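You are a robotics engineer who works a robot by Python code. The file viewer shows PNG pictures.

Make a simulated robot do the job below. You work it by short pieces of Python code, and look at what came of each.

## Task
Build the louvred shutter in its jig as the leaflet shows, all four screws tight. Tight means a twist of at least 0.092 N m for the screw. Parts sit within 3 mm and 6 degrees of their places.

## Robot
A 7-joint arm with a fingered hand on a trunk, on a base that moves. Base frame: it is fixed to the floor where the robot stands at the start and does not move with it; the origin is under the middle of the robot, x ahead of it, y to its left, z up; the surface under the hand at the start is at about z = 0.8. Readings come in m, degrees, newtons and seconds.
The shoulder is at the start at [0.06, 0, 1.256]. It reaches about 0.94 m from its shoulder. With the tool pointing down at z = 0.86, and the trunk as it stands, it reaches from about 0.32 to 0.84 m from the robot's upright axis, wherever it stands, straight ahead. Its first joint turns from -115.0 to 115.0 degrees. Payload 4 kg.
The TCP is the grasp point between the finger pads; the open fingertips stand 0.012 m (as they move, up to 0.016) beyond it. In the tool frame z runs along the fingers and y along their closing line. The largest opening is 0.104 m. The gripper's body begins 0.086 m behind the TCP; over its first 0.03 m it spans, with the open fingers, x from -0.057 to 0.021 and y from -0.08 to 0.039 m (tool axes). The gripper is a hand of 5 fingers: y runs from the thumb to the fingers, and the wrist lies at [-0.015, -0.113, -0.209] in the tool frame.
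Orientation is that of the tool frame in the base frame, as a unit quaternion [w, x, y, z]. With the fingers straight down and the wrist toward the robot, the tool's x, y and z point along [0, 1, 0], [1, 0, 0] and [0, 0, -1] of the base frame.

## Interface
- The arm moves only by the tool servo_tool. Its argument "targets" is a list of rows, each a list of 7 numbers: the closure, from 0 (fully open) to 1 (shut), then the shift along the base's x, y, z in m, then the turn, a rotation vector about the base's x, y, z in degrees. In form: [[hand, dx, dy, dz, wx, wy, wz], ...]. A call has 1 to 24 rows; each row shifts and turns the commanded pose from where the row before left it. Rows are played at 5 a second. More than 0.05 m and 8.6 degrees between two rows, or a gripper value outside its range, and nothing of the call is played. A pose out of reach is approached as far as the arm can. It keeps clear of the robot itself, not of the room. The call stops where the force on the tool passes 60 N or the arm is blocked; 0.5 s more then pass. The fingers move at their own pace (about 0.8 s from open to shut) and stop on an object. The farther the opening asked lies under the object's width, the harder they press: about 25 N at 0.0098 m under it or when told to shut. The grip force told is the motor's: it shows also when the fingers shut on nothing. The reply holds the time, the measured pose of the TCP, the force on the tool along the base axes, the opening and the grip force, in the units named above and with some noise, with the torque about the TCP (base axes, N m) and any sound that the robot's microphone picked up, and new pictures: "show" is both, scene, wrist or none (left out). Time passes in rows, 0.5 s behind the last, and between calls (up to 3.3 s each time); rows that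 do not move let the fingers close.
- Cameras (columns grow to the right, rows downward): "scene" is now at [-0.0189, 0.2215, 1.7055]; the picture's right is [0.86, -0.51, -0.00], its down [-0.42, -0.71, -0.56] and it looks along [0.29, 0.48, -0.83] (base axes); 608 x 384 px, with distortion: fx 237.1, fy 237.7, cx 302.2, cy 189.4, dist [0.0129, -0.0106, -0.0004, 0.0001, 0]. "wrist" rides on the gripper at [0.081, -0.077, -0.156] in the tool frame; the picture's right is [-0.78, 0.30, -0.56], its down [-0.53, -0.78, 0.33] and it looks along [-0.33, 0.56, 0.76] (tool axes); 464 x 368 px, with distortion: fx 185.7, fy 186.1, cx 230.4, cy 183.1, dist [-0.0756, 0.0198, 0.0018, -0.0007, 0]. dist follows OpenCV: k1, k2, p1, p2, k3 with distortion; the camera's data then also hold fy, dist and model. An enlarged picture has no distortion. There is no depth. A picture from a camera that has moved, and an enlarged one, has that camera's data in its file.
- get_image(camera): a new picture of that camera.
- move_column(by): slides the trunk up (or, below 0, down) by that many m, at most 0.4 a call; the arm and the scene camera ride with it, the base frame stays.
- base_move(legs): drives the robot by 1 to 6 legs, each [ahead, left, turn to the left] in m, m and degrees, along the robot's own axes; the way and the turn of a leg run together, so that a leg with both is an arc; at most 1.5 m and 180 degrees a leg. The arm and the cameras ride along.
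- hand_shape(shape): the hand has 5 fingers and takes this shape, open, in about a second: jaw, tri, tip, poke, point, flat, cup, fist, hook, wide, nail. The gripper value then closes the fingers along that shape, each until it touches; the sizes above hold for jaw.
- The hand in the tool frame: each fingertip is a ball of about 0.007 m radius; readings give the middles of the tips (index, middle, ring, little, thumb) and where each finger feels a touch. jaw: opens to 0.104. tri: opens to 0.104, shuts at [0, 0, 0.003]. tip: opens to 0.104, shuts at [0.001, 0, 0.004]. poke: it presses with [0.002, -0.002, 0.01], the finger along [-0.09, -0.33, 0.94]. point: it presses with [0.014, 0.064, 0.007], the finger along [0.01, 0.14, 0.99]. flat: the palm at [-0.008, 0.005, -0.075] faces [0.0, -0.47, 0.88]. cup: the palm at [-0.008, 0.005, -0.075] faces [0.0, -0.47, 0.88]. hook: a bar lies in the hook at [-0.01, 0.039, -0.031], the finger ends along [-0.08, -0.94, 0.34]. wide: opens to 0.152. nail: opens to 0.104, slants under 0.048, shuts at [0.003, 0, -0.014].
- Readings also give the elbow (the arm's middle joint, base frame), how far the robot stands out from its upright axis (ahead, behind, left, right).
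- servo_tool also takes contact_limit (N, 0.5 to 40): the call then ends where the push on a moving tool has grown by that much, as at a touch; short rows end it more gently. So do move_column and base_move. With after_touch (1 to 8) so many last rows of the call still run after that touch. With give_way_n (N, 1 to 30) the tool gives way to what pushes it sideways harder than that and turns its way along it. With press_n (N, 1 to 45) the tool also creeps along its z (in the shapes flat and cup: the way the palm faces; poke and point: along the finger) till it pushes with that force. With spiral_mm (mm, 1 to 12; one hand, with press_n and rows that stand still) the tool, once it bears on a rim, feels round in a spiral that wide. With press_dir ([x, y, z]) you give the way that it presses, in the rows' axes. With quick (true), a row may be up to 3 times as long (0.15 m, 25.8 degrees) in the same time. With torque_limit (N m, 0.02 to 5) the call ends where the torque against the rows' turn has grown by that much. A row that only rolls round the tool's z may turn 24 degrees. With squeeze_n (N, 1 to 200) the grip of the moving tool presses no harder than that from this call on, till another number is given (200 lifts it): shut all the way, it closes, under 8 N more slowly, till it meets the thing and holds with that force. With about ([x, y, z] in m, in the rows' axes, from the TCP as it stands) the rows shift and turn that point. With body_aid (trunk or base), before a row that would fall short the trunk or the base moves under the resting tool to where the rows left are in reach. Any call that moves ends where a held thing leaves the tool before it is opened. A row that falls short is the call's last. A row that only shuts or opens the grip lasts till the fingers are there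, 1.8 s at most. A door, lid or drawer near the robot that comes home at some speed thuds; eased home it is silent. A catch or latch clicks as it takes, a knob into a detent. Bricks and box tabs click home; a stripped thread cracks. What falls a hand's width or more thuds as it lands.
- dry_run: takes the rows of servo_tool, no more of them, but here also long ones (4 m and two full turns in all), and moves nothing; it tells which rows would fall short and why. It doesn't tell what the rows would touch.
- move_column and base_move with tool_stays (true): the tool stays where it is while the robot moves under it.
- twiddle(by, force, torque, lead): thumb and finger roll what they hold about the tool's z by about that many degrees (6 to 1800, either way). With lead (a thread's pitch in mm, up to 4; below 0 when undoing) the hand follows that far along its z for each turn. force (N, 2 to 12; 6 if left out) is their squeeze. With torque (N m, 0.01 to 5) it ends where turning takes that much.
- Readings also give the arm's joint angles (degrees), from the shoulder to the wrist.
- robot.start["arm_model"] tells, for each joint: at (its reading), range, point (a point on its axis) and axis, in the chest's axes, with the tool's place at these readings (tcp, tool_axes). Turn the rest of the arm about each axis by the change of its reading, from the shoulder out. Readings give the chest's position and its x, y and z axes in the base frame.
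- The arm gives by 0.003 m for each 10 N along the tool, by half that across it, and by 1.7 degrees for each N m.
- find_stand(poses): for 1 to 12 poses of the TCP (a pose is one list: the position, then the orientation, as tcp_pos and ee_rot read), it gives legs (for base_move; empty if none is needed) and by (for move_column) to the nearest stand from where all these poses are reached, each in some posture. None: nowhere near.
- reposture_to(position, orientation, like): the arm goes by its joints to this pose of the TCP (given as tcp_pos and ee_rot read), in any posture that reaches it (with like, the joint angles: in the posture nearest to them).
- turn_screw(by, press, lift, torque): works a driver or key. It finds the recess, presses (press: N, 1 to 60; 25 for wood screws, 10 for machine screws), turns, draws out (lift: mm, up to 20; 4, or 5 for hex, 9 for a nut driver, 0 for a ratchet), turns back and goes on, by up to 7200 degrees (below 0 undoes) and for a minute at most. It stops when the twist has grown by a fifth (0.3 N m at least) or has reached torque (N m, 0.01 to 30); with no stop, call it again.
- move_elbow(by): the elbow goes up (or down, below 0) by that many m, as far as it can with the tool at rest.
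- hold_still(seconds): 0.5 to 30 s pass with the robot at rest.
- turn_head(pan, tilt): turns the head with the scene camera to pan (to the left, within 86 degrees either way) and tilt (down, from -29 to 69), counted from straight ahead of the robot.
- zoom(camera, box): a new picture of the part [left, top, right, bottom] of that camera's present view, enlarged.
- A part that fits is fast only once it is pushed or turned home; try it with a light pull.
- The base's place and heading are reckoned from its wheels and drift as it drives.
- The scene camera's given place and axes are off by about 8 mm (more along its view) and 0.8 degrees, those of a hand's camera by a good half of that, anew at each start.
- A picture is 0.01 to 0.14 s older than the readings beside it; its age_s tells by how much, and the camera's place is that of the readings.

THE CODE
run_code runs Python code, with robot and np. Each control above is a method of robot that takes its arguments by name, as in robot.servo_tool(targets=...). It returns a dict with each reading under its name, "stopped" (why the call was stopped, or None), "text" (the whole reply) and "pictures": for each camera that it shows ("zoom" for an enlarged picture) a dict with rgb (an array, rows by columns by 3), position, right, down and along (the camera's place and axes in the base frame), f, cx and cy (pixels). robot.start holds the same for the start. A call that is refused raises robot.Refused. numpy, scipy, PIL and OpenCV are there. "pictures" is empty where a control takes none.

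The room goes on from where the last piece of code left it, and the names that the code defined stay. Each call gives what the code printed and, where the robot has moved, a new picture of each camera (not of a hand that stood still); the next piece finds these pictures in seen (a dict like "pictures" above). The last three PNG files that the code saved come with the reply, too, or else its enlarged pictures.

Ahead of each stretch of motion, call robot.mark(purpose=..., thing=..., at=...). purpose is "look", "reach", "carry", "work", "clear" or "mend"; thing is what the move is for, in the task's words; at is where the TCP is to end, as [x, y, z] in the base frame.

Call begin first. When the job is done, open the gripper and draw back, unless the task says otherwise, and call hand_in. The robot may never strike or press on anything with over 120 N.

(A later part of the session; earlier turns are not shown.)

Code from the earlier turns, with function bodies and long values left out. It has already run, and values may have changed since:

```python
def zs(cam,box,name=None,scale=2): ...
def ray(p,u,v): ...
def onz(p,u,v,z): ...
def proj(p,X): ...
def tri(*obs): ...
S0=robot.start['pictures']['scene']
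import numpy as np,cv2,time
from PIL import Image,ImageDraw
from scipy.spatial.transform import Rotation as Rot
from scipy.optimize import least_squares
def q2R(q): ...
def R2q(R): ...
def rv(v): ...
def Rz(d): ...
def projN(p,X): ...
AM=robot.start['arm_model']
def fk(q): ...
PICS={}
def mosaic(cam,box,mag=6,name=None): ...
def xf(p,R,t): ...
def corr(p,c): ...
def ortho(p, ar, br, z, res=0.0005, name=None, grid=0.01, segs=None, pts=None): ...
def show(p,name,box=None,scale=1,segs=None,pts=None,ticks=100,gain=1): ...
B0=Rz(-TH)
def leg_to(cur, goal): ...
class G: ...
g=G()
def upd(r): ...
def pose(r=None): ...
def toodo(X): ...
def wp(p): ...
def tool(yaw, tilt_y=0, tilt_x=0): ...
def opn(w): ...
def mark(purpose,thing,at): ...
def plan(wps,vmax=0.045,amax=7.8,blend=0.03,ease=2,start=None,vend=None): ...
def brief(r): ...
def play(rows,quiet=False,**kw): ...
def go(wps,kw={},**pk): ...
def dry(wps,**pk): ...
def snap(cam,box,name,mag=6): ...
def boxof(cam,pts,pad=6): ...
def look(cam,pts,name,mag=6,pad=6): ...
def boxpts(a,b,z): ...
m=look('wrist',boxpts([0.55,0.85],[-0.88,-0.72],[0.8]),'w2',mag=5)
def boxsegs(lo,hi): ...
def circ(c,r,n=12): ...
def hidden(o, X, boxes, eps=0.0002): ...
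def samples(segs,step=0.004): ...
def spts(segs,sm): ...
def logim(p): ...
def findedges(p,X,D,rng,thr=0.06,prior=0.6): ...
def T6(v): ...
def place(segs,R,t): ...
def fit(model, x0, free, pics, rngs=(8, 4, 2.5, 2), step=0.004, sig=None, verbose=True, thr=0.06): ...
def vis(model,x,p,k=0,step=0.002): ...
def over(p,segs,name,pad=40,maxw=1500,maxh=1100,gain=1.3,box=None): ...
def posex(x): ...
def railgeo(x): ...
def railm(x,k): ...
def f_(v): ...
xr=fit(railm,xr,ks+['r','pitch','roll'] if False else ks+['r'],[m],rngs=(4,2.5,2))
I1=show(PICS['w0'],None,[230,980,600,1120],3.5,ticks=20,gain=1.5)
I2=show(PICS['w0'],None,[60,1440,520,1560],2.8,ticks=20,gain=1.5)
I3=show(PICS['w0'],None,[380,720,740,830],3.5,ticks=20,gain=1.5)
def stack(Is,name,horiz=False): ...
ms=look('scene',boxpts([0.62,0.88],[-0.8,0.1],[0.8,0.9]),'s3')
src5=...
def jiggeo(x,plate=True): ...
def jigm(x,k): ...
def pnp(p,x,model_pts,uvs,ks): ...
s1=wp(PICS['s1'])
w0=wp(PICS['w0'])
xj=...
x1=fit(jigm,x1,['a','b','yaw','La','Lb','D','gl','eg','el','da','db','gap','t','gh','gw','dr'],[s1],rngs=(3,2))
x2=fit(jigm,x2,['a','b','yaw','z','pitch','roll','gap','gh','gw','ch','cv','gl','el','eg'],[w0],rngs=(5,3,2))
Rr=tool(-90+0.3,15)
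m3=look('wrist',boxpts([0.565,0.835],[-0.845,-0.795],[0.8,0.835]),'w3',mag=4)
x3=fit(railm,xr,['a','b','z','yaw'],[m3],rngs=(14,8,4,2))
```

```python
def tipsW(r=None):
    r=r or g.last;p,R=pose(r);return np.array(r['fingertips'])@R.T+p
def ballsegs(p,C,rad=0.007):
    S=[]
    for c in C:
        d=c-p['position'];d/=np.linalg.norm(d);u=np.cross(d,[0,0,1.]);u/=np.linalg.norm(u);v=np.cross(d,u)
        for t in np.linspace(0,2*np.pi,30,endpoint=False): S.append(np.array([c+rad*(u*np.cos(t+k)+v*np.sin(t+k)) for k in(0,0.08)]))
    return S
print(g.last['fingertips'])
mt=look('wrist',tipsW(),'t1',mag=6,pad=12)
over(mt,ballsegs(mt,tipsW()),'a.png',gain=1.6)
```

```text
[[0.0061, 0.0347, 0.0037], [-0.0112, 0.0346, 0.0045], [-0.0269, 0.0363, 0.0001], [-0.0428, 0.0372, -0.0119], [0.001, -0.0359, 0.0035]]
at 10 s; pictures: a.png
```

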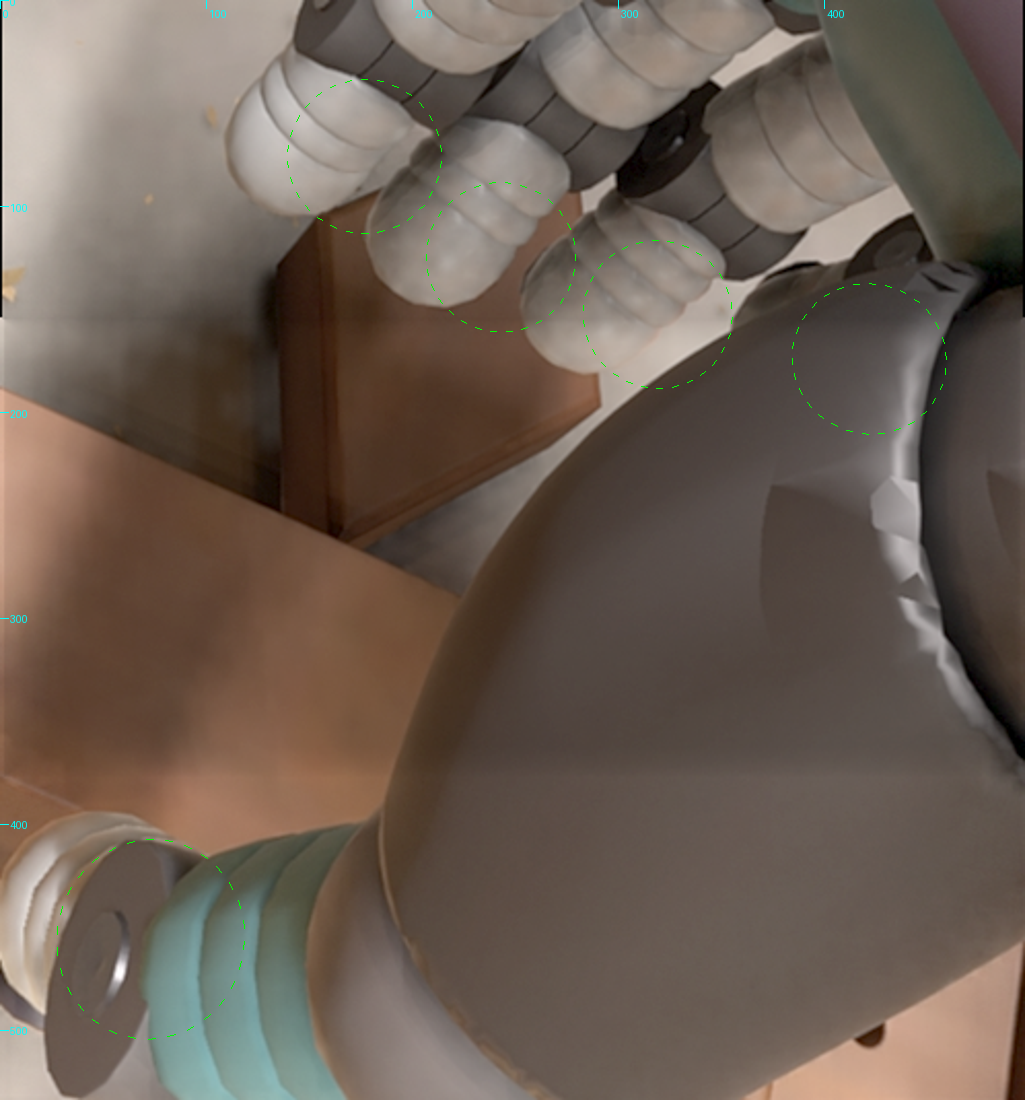

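```python
g.cal['wrist']=np.array([0.0055,0.0018,0,0,0,0])
m2=wp(PICS['w2']);m3=wp(PICS['w3']);Wn=wp(seen['wrist'])
X,e=tri((m2,189/1.2,719/1.2),(Wn,100.5,253.5));print('tile corner',X,e,'cam',Wn['position'],'dist',(Wn['position']-X)@np.array([-0.914,-0.021,0.405]))
xr2=fit(railm,dict(xr,a=0.6945,b=-0.8203,z=0.801),['a','b','z','yaw','L','W','H','h','c','nw'],[m2,m3],rngs=(8,4,2))
mark('reach','rail',[0.695,-0.8205,0.829])
r=go([([0.694,xr2['b'],0.855],Rr,opn(0.050)),([0.696,xr2['b'],0.8285],)],vmax=0.015,kw=dict(contact_limit=6))
if not r['stopped']:
    r=play([[1,0,0,0,0,0,0]]);print(r['fingertips'])
```

```text
tile corner [ 0.7885 -0.7255  0.8009] [np.float64(0.0244513088621464), np.float64(0.024451308862146706)] cam [ 0.7271 -0.742   1.0458] dist 0.15567812875728734
n [283, 158] med 0.22 in 0.94 a=0.6952(0.0000) b=-0.8211(0.0001) z=0.7981(0.0002) yaw=0.3314(0.0126) L=0.2606(0.0002) W=0.0359(0.0001) H=0.0351(0.0002) h=0.0172(0.0002) c=0.0978(0.0001) nw=0.0359(0.0001)
t 13.3 p [ 0.6986 -0.8197  0.8343] y [ 0.002 -1.     0.002] z [ 0.256 -0.001 -0.967] F [-0.1 -0.2  3.2] M [-0.1   0.06  0.  ] open 0.0505 grip 0.0 q [24.3, 85.0, 7.2, 51.9, -73.4, 36.1, 129.5] | stop: stopped in row 6: the force on the tool changed by as much as was asked; the commanded pose now lies on the row's line, as far along as the tool got | touch: [-, -, [-0.0319, 0.0326, 0.0083], -, -] ; joints allow a turn about the tool's z of: [40.0, -20.0] ; stopped in row 6: the force on the tool changed by as much as was asked; the commanded pose now lies on the row's line, as far along as the tool got
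at 13 s; pictures: scene, wrist
```

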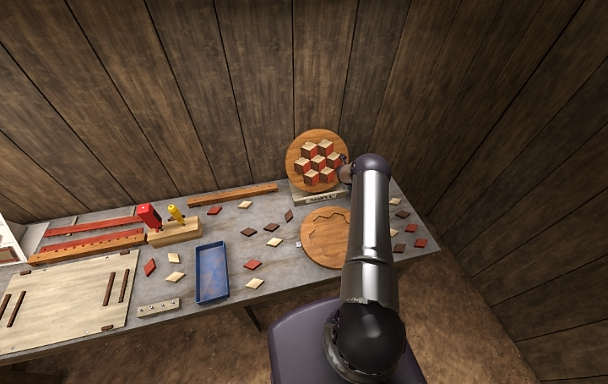

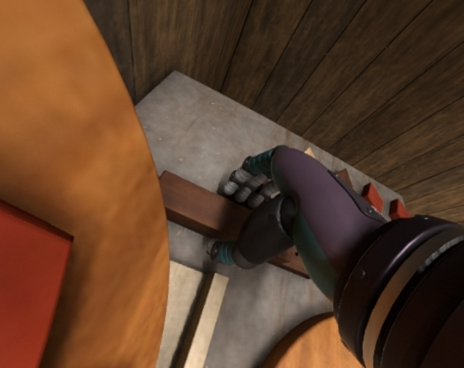

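```python
print(r['fingertips'],tipsW())
p_,R_=pose();print('touch',p_+R_@[-0.0319,0.0326,0.0083])
def height(p,bot,top,z0):
    B=onz(p,*bot,z0);o,d=ray(p,*top);t=(B[:2]-o[:2])@d[:2]/(d[:2]@d[:2]);return B,(o+t*d)
print(height(m2,(1135/1.2,353/1.2),(1138/1.2,331/1.2),0.798))
print(height(m2,(1368/1.2,270/1.2),(1376/1.2,249/1.2),0.798))
m4=look('wrist',boxpts([0.565,0.79],[-0.865,-0.795],[0.8,0.835]),'w4',mag=4)
x4=fit(railm,xr2,['a','b','z','yaw'],[m4],rngs=(8,4,2))
over(m4,vis(railm,x4,m4),'a.png',pad=80)
show(m2,'b.png',[800,60,1210,440],3,gain=1.6,ticks=20)
```

```text
[[0.005, 0.0319, 0.0046], [-0.0111, 0.033, 0.0028], [-0.0281, 0.033, 0.0], [-0.0423, 0.0335, -0.0117], [0.0005, -0.0332, 0.0029]] [[ 0.7047 -0.8516  0.8312]
 [ 0.6886 -0.8528  0.8288]
 [ 0.6715 -0.8528  0.8272]
 [ 0.6548 -0.8533  0.8349]
 [ 0.6997 -0.7865  0.8316]]
touch [ 0.6699 -0.8524  0.8182]
(array([ 0.6446, -0.8793,  0.798 ]), array([ 0.6449, -0.8792,  0.814 ]))
(array([ 0.5876, -0.9486,  0.798 ]), array([ 0.5885, -0.9487,  0.8125]))
n [136] med 0.14 in 0.92 a=0.6944(0.0001) b=-0.8215(0.0001) z=0.7965(0.0001) yaw=0.2745(0.0203)
at 13 s; pictures: a.png, b.png
```

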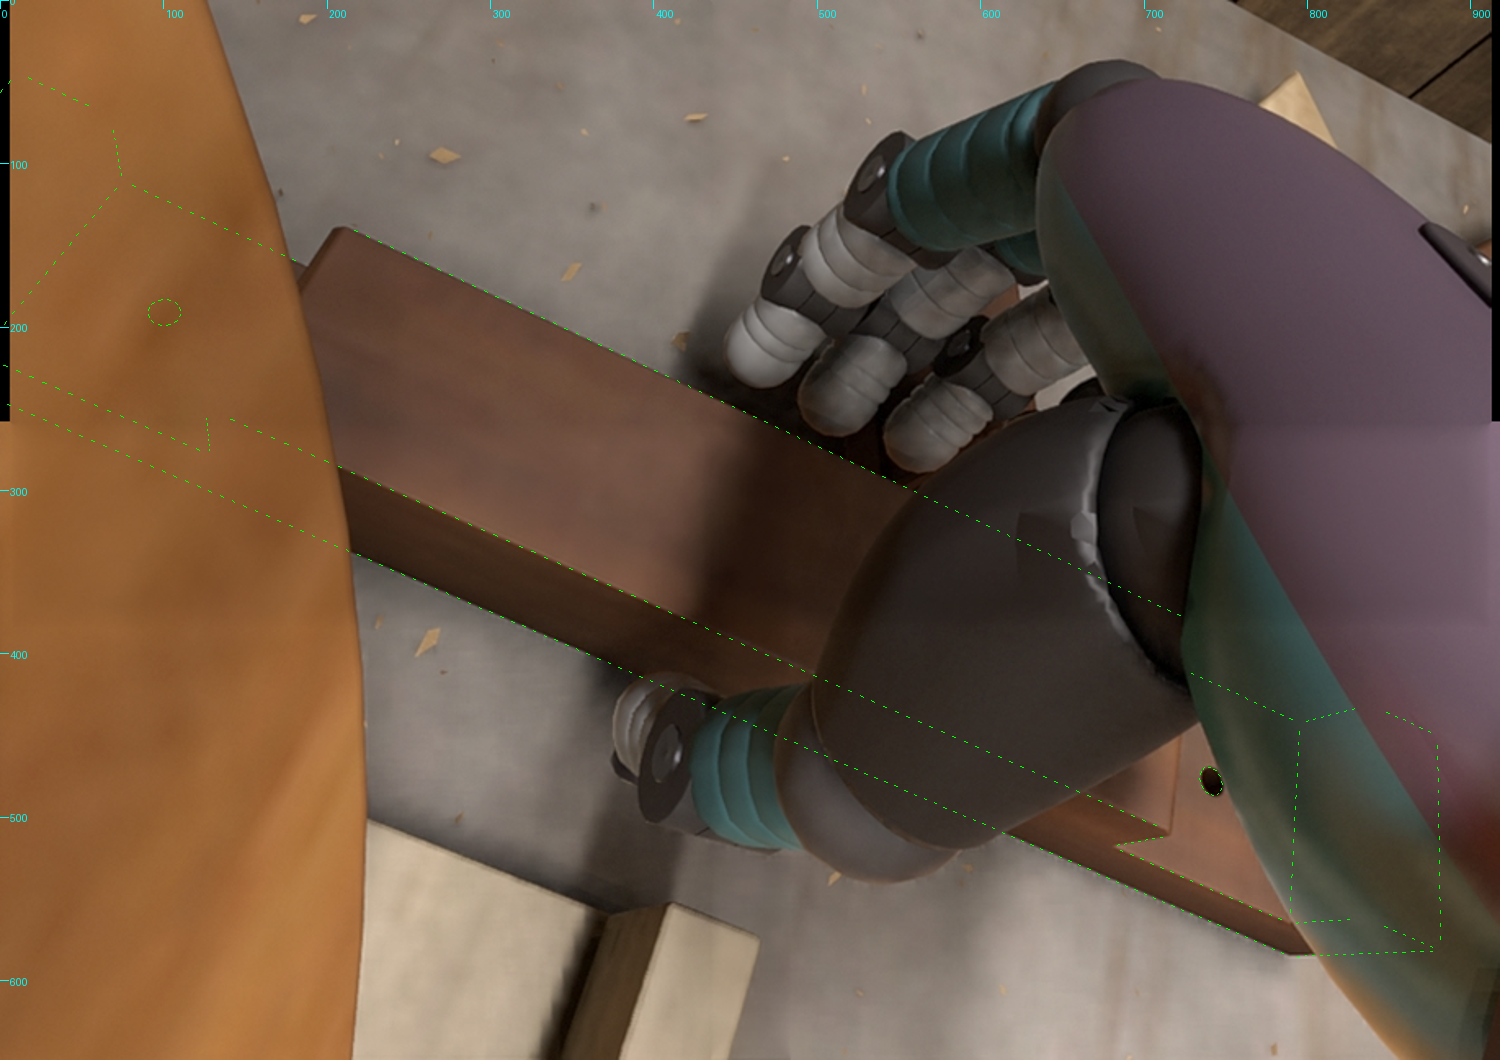

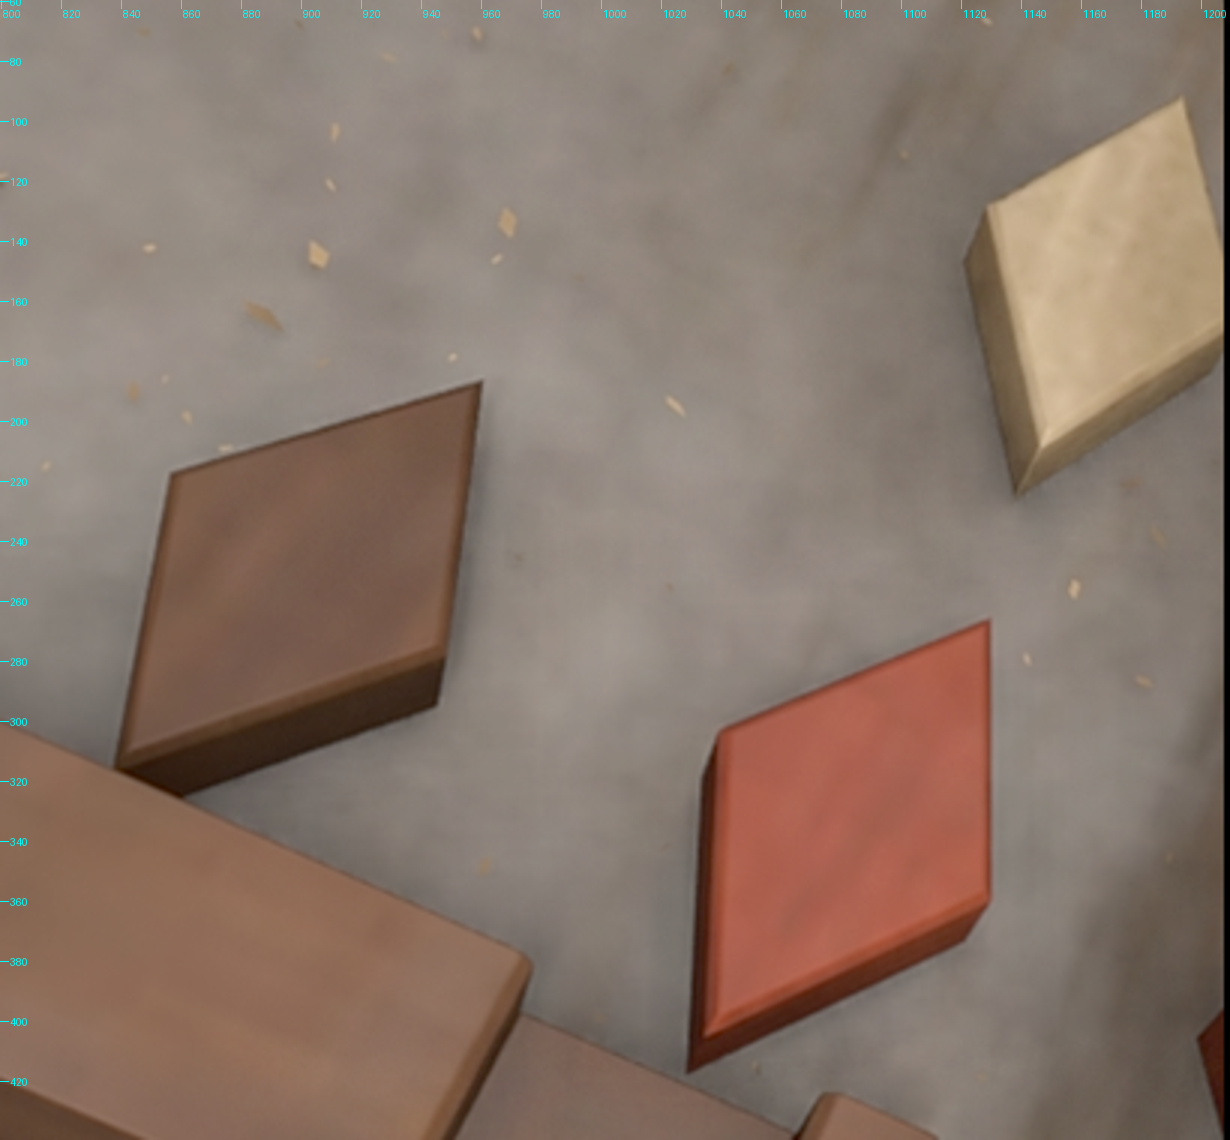

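```python
mark('reach','rail',[0.709,-0.8205,0.8305])
r=go([([0.702,-0.8200,0.8365],None,opn(0.046)),([0.709,-0.8200,0.8355],None,opn(0.045)),([0.709,-0.8200,0.8305],)],vmax=0.005,ease=0,blend=0.002,kw=dict(contact_limit=4))
if not r['stopped']:
    r=play([[1,0,0,0,0,0,0]]);print(r['fingertips'])
```

```text
t 14.5 p [ 0.7068 -0.8209  0.8299] y [ 0.003 -1.    -0.004] z [ 0.259  0.004 -0.966] F [0.  0.8 0.4] M [0.   0.01 0.04] open 0.0457 grip 0.1 q [24.4, 87.0, 8.2, 48.2, -72.0, 36.9, 126.9] | stop: None | joints allow a turn about the tool's z of: [30.0, -20.0]
t 16.0 p [ 0.707  -0.8209  0.8297] y [ 0.004 -1.     0.002] z [ 0.266 -0.001 -0.964] F [-0.5  1.2  0.1] M [-0.03 -0.05  0.06] open 0.0278 grip 25.2 q [24.2, 86.9, 7.7, 48.6, -72.5, 36.2, 128.0] | stop: None | mean force: [-0.21, -0.06, 0.07] ; touch: [[0.0062, 0.0181, 0.0033], [-0.0113, 0.0173, 0.0041], [-0.0274, 0.0161, 0.0002], [-0.0433, 0.0158, -0.0126], [0.0008, -0.0183, 0.0026]] ; joints allow a turn about the tool's z of: [30.0, -20.0]
[[0.0044, 0.0218, 0.0042], [-0.0119, 0.0217, 0.0045], [-0.0273, 0.0205, 0.0007], [-0.043, 0.0199, -0.0127], [0.0013, -0.0226, 0.0028]]
at 16 s; pictures: scene, wrist
```

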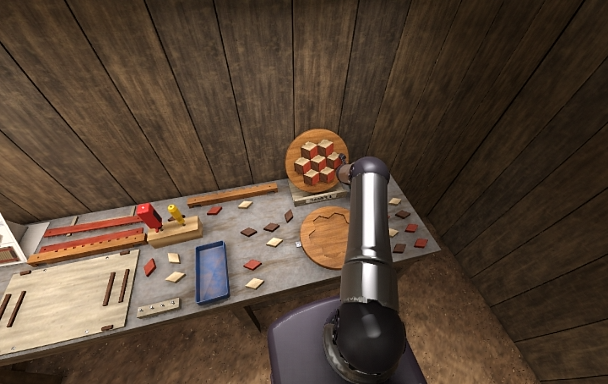

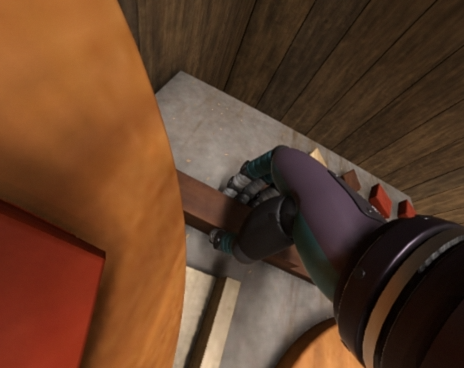

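```python
S0b=xf(S0,B0,0)
for u,v in [(683,960),(700,945),(745,980),(730,1003),(608,918),(668,873),(672,920),(690,850),(630,790),(670,765)]: print(onz(S0b,u/3,v/3,0.01))
mark('carry','rail',[0.455,-0.66,0.92])
r=go([([0.705,-0.822,0.868],),([0.55,-0.80,0.915],),([0.455,-0.66,0.92],)],blend=0.03)
print(r['fingertips'])
```

```text
[-0.0572  0.6855  0.01  ]
[-0.0167  0.6756  0.01  ]
[-0.0113  0.5541  0.01  ]
[-0.0589  0.5521  0.01  ]
[-0.0907  0.8754  0.01  ]
[0.0473 0.8339 0.01  ]
[-0.0157  0.7587  0.01  ]
[0.1103 0.8278 0.01  ]
[0.1286 1.0409 0.01  ]
[0.2253 1.0058 0.01  ]
t 19.5 p [ 0.4559 -0.6604  0.918 ] y [ 0.005 -1.    -0.007] z [ 0.261  0.008 -0.965] F [ 0.4  0.4 -2.2] M [-0.04 -0.04 -0.01] open 0.0269 grip 24.9 q [54.4, 71.8, 47.7, 121.7, -124.3, 76.0, 172.5] | stop: None | touch: [[0.005, 0.018, 0.0043], [-0.0109, 0.017, 0.0043], [-0.0282, 0.0162, 0.001], [-0.042, 0.0143, -0.0121], [-0.0003, -0.0183, 0.0029]] ; joints allow a turn about the tool's z of: [30.0, -40.0]
[[0.0044, 0.0218, 0.0042], [-0.0114, 0.0221, 0.0047], [-0.0277, 0.0208, -0.0001], [-0.042, 0.0195, -0.0115], [-0.0005, -0.0229, 0.003]]
at 19 s; pictures: scene, wrist
```

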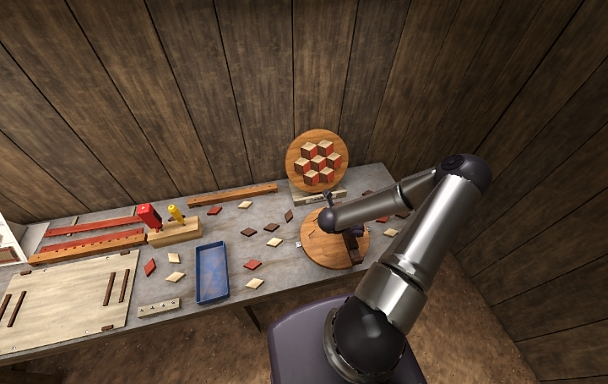

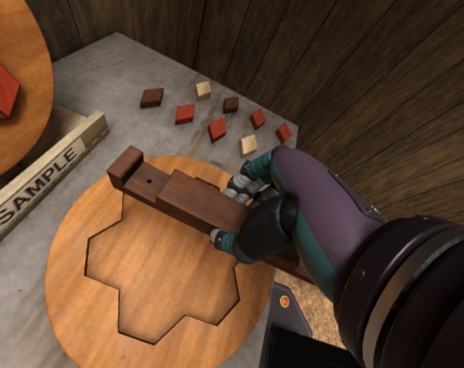

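```python
src6=r'''
RNG=np.array(AM['range'])
_,R00,P00=fk([0]*7);T00=fk([0]*7)[0]
def ikall(p,R,base,dz=0,swiv=np.arange(-100,101,5)):
    # base=(a,b,heading) in bench frame. returns list of (swivel,q,elbow)
    Rb=Rz(base[2]);o=np.array([base[0],base[1],1.2556+dz])
    pc=Rb.T@(np.array(p)-o);Rc=Rb.T@R
    Rh=Rc@R00.T                      # rotation of the hand from the zero posture
    w=pc-Rh@(T00-P00[5])             # joint 6 centre
    # joints 5,6,7 meet at the wrist
    S=P00[1];d=w-S;D=np.linalg.norm(d);out=[]
    if D>0.699: return out,D
    q4=2*np.degrees(np.arccos(D/0.7));u=d/D;up=np.array([0,0,1.])-u*u[2];up/=np.linalg.norm(up);sd=np.cross(u,up)
    for s in swiv:
        e=up*np.cos(np.radians(s))+sd*np.sin(np.radians(s));E=S+d/2+e*np.sqrt(0.35**2-D*D/4)
        z=(E-S)/0.35;f=(w-E)/0.35;x=f-z*(f@z);x/=np.linalg.norm(x);R3=np.stack([x,np.cross(z,x),z],1)
        a1,a2,a3=Rot.from_matrix(R3).as_euler('ZYZ',degrees=True)
        R4=R3@rv([0,q4,0]);b1,b2,b3=Rot.from_matrix(R4.T@Rh).as_euler('ZYZ',degrees=True)
        wr=lambda v:(v+180)%360-180
        for fl in(0,1):
            q=np.array([-a1,a2,a3,q4,wr(b1+180*fl),b2*(1-2*fl),wr(b3+180*fl)])
            out.append((s,fl,q,Rb@E+o))
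    return out,D
'''
exec(src6)
for i in range(7):
    q=np.zeros(7);q[i]=10;print(i,np.degrees(Rot.from_matrix(fk(q)[1]@R00.T).as_rotvec()).round(1))
print(R00.T@(P00[5]-T00))
def basew():
    x,y,h=g.last['robot x, y, heading'];X=g.Rw@np.array([x,y,0])+g.tw;return X[0],X[1],h+np.degrees(np.arctan2(g.Rw[1,0],g.Rw[0,0]))
o,D=ikall(*pose(),basew(),g.last['chest position'][2]-1.2556)
print(basew(),g.last['chest position'],g.Rw@g.last['elbow'],D)
for s,fl,q,E in o:
    if s%20==0: print(s,fl,q.round(0),E.round(2))
```

```text
0 [  0.   0. -10.]
1 [-0. 10.  0.]
2 [-0. -0. 10.]
3 [-0. 10.  0.]
4 [-0. -0. 10.]
5 [ 0. 10.  0.]
6 [-0. -0. 10.]
[-0.0149 -0.1135 -0.2092]
(np.float64(0.01786546800485524), np.float64(-0.49989531409382854), np.float64(0.1999999999999993)) [0.2254, -0.4451, 1.2572] [ 0.2727 -0.7679  1.3662] 0.3432621234401375
-100 0 [-57. 110. -73. 121. 114.  47.  28.] [ 0.26 -0.22  1.14]
-100 1 [ -57.  110.  -73.  121.  -66.  -47. -152.] [ 0.26 -0.22  1.14]
-80 0 [-50.  94. -64. 121. 112.  31.  17.] [ 0.3  -0.23  1.24]
-80 1 [ -50.   94.  -64.  121.  -68.  -31. -163.] [ 0.3  -0.23  1.24]
-60 0 [-41.  79. -54. 121. 121.  15.  -3.] [ 0.33 -0.27  1.33]
-60 1 [-41.  79. -54. 121. -59. -15. 177.] [ 0.33 -0.27  1.33]
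-40 0 [ -29.   66.  -40.  121. -157.    8.  -95.] [ 0.36 -0.35  1.4 ]
-40 1 [-29.  66. -40. 121.  23.  -8.  85.] [ 0.36 -0.35  1.4 ]
-20 0 [ -12.   57.  -22.  121. -115.   21. -148.] [ 0.36 -0.44  1.45]
-20 1 [-12.  57. -22. 121.  65. -21.  32.] [ 0.36 -0.44  1.45]
0 0 [   9.   54.   -0.  121. -112.   37. -163.] [ 0.35 -0.54  1.47]
0 1 [  9.  54.  -0. 121.  68. -37.  17.] [ 0.35 -0.54  1.47]
20 0 [  30.   57.   22.  121. -115.   53. -173.] [ 0.33 -0.65  1.45]
20 1 [ 30.  57.  22. 121.  65. -53.   7.] [ 0.33 -0.65  1.45]
40 0 [  47.   66.   40.  121. -120.   68.  178.] [ 0.3  -0.73  1.4 ]
40 1 [ 47.  66.  40. 121.  60. -68.  -2.] [ 0.3  -0.73  1.4 ]
60 0 [  59.   79.   54.  121. -128.   83.  168.] [ 0.25 -0.8   1.33]
60 1 [ 59.  79.  54. 121.  52. -83. -12.] [ 0.25 -0.8   1.33]
80 0 [  68.   94.   64.  121. -138.   96.  156.] [ 0.21 -0.83  1.24]
80 1 [ 68.  94.  64. 121.  42. -96. -24.] [ 0.21 -0.83  1.24]
100 0 [  75.  110.   73.  121. -150.  106.  142.] [ 0.16 -0.82  1.14]
100 1 [  75.  110.   73.  121.   30. -106.  -38.] [ 0.16 -0.82  1.14]
at 19 s; pictures: none, as the robot has not moved
```

```python
def drive(a,b,h=0,**kw):
    X=toodo([a,b,0]);hd=h-np.degrees(np.arctan2(g.Rw[1,0],g.Rw[0,0]))
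    leg=leg_to(g.last['robot x, y, heading'],[X[0],X[1],hd]);t0=g.last['time']
    r=upd(robot.base_move(legs=[leg],**kw));brief(r);print('leg',np.round(leg,3),'took',r['time']-t0,'base',np.round(basew(),4));return r
mark('carry','rail',[0.467,0.105,0.92])
r=drive(0.028,0.265,0)
r=upd(robot.turn_head(pan=35,tilt=60));S3=wp(dict(r['pictures']['scene'],cam='scene'))
show(S3,'a.png',scale=2.5)
```

```text
t 23.5 p [0.4582 0.1072 0.9184] y [ 0.002 -1.     0.001] z [ 0.262 -0.    -0.965] F [ 0.6  0.6 -2.2] M [0.   0.01 0.02] open 0.0266 grip 25.3 q [54.2, 72.0, 47.6, 121.6, -124.3, 76.4, 172.5] | stop: None | touch: [[0.0052, 0.018, 0.0037], [-0.0109, 0.0167, 0.0032], [-0.0288, 0.0165, 0.0005], [-0.0429, 0.0148, -0.0118], [-0.0002, -0.0177, 0.003]]
leg [ 0.011  0.765 -0.2  ] took 4.0 base [0.0208 0.2716 0.2   ]
at 25 s; pictures: scene, wrist, a.png
```

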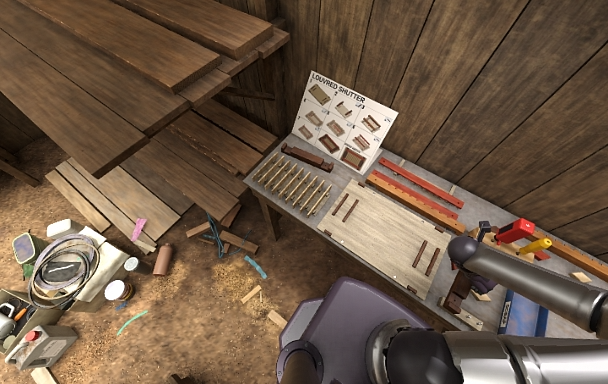

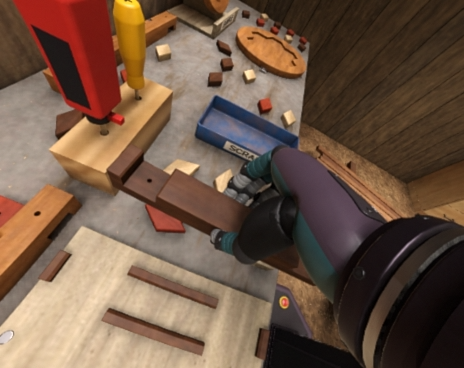

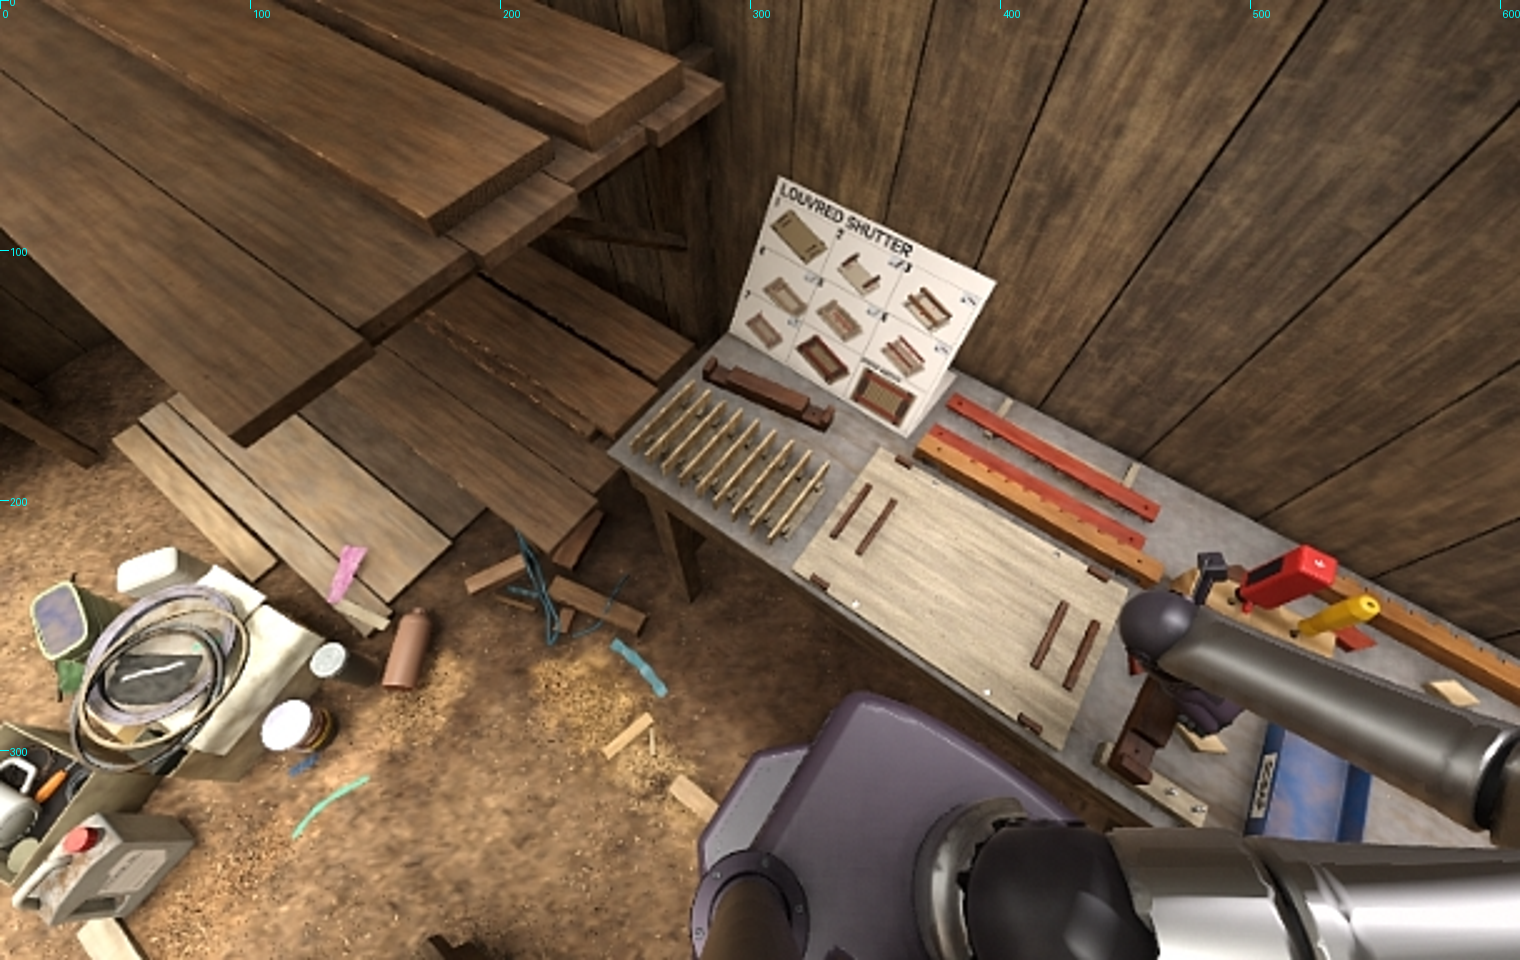

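```python
s4=wp(snap('scene',[240,120,480,310],'s4'))
ortho(s4,[0.30,0.90],[0.10,1.08],0.81,0.00065,'a.png',0.05)
w5=wp(snap('wrist',[0,135,320,368],'w5',mag=4))
show(w5,'b.png',scale=1,gain=1.3)
zz=zs('scene',[245,145,340,222],'c.png')
```

```text
at 25 s; pictures: a.png, b.png, c.png
```

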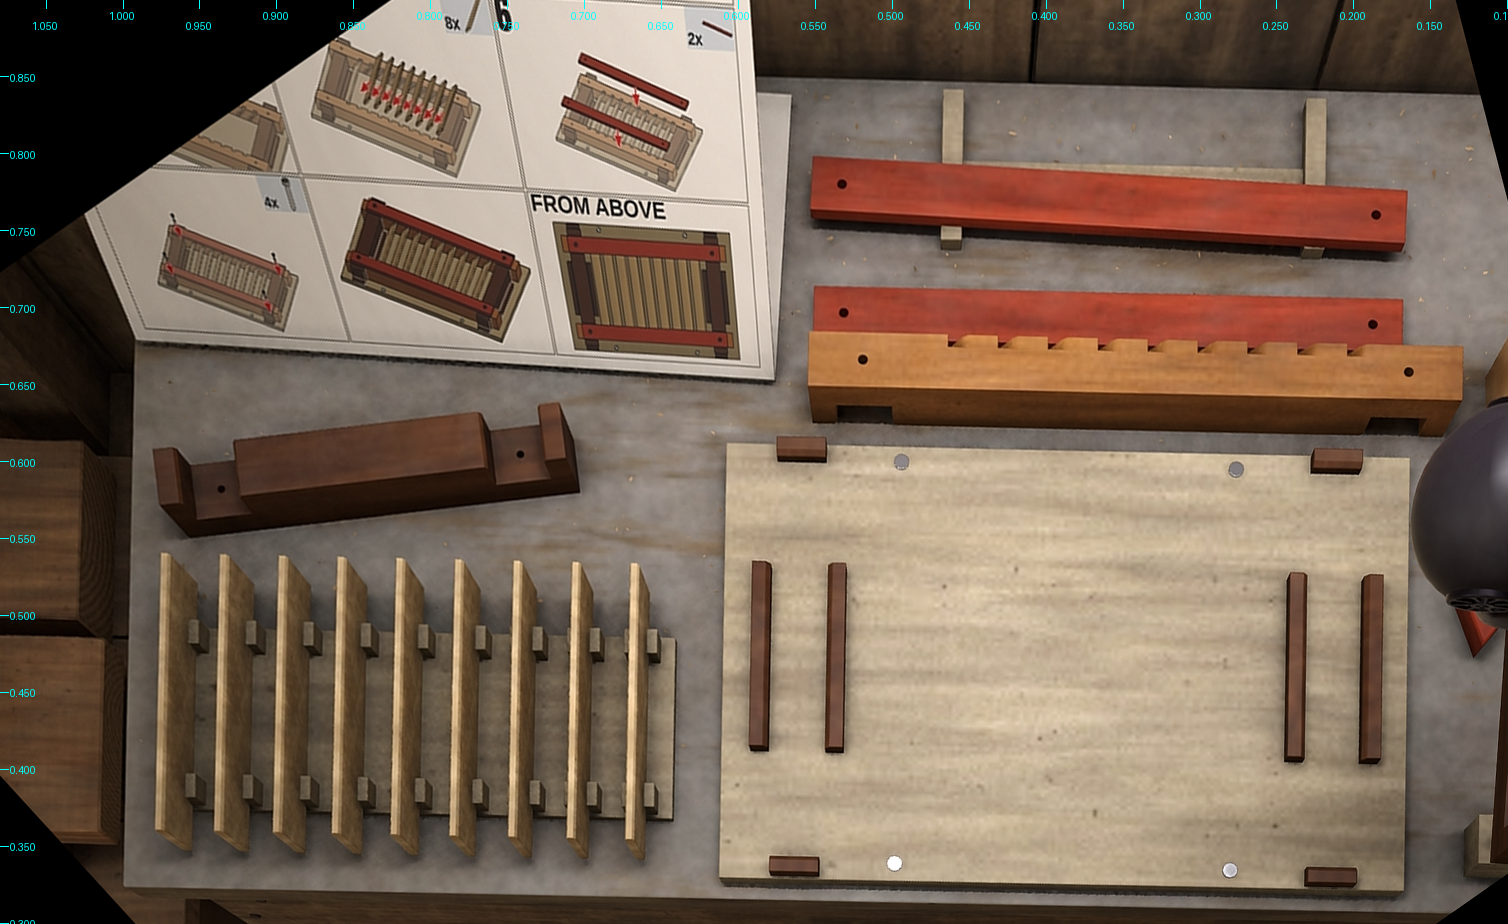

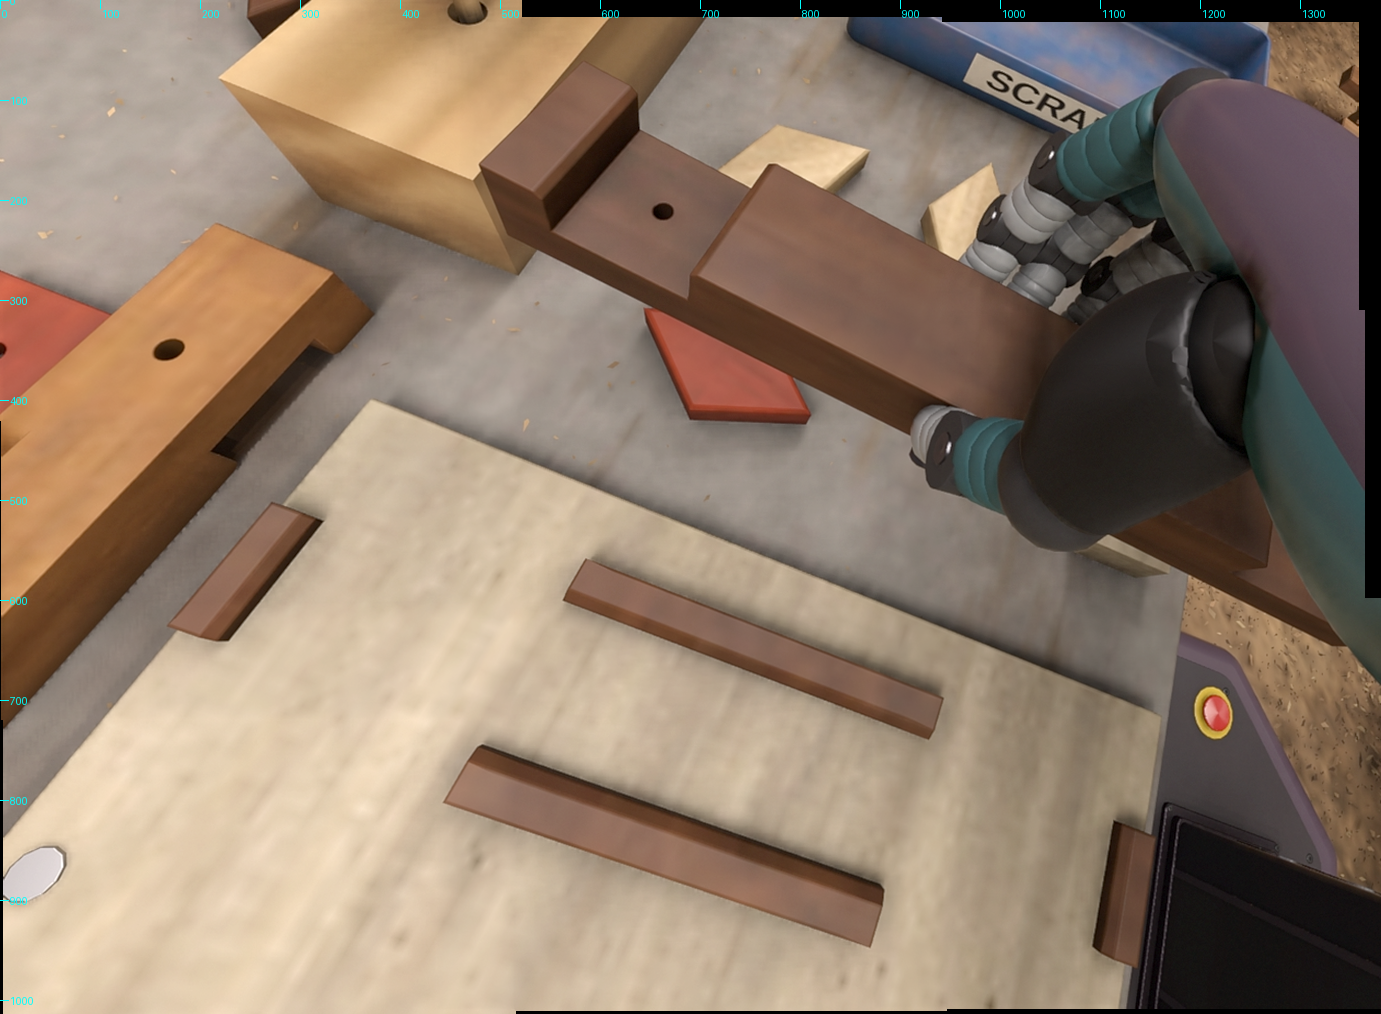

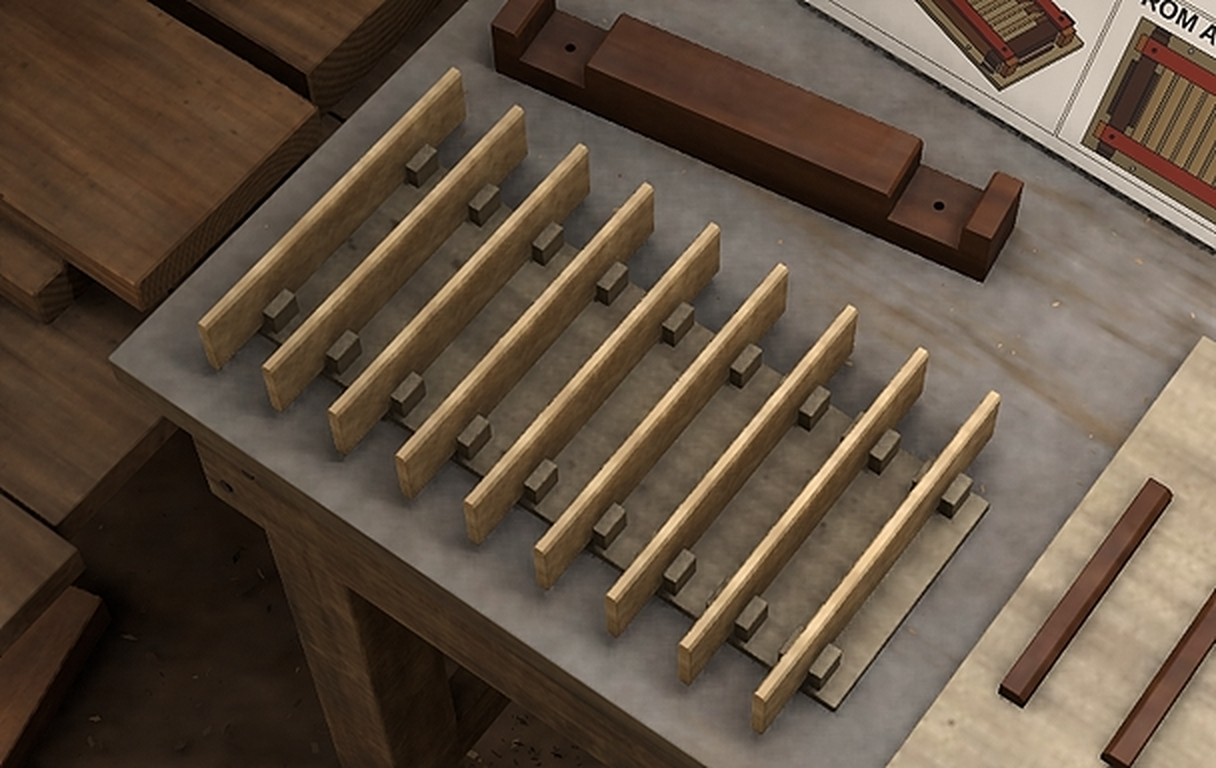

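```python
xj=dict(x1,gh=0.008,gw=0.012,ch=0.0035,cv=0.004,gap=0.0367,eg=0.2607,gl=0.121,el=0.032,t=0.006,z=0.805,a=0.468,b=0.389,yaw=0)
jp=lambda y:[[y['La']/2,-y['Lb']/2,0],[-y['La']/2,-y['Lb']/2,0],[y['da'],-y['db'],0]]
xj=pnp(w5,xj,jp,[(371,400),(1161,715),(33,875)],['a','b','z','yaw'])
xj=fit(jigm,xj,['a','b','z','yaw'],[w5],rngs=(6,3))
xj5=fit(jigm,xj,['a','b','z','yaw','pitch','roll','gap','gh','gw','ch','cv','gl','el','eg','D','da','db','dr'],[w5],rngs=(3,2,2),sig=dict(gh=0.001,cv=0.001))
over(w5,vis(jigm,xj5,w5),'a.png',box=[0,330,1250,1014])
rp=lambda y:[[y['L']/2,y['W']/2,y['H']],[y['L']/2,-y['W']/2,y['H']],[y['c'],0,y['h']],[y['L']/2,y['W']/2,0],[-y['c']+y['nw']/2,y['W']/2,y['h']]]
xh=pnp(w5,dict(xr2,a=0.446,b=0.107,z=0.89,yaw=-3,pitch=0,roll=0),rp,[(479,164),(586,61),(663,211),(507,234),(1267,568)],['a','b','z','yaw','pitch','roll'])
xh=fit(railm,xh,['a','b','z','yaw','pitch','roll'],[w5],rngs=(4,2,2))
over(w5,vis(railm,xh,w5),'b.png')
```

```text
pnp [-2.  -0.6  0.5  0.8  1.1 -0.1]
n [493] med 0.45 in 0.6 a=0.4704(0.0001) b=0.3809(0.0000) z=0.8109(0.0001) yaw=-0.0228(0.0120)
n [479] med 0.13 in 0.97 a=0.4706(0.0001) b=0.3806(0.0000) z=0.8090(0.0004) yaw=-0.0144(0.0111) pitch=-0.0257(0.0701) roll=0.1942(0.1513) gap=0.0373(0.0000) gh=0.0082(0.0002) gw=0.0122(0.0000) ch=0.0034(0.0000) cv=0.0082(0.0002) gl=0.1213(0.0002) el=0.0324(0.0001) eg=0.2634(0.0001) D=0.3514(0.0001) da=0.1332(0.0002) db=0.1099(0.0001) dr=0.0051(0.0001)
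pnp [-1.8 -3.2 -2.2 -1.3  3.4 -1.   2.5  5.7 -1.6  0.5]
n [139] med 0.72 in 0.59 a=0.4463(0.0001) b=0.1063(0.0001) z=0.8970(0.0001) yaw=-2.6815(0.0640) pitch=2.9219(0.1615) roll=2.9402(0.1698)
at 25 s; pictures: a.png, b.png
```

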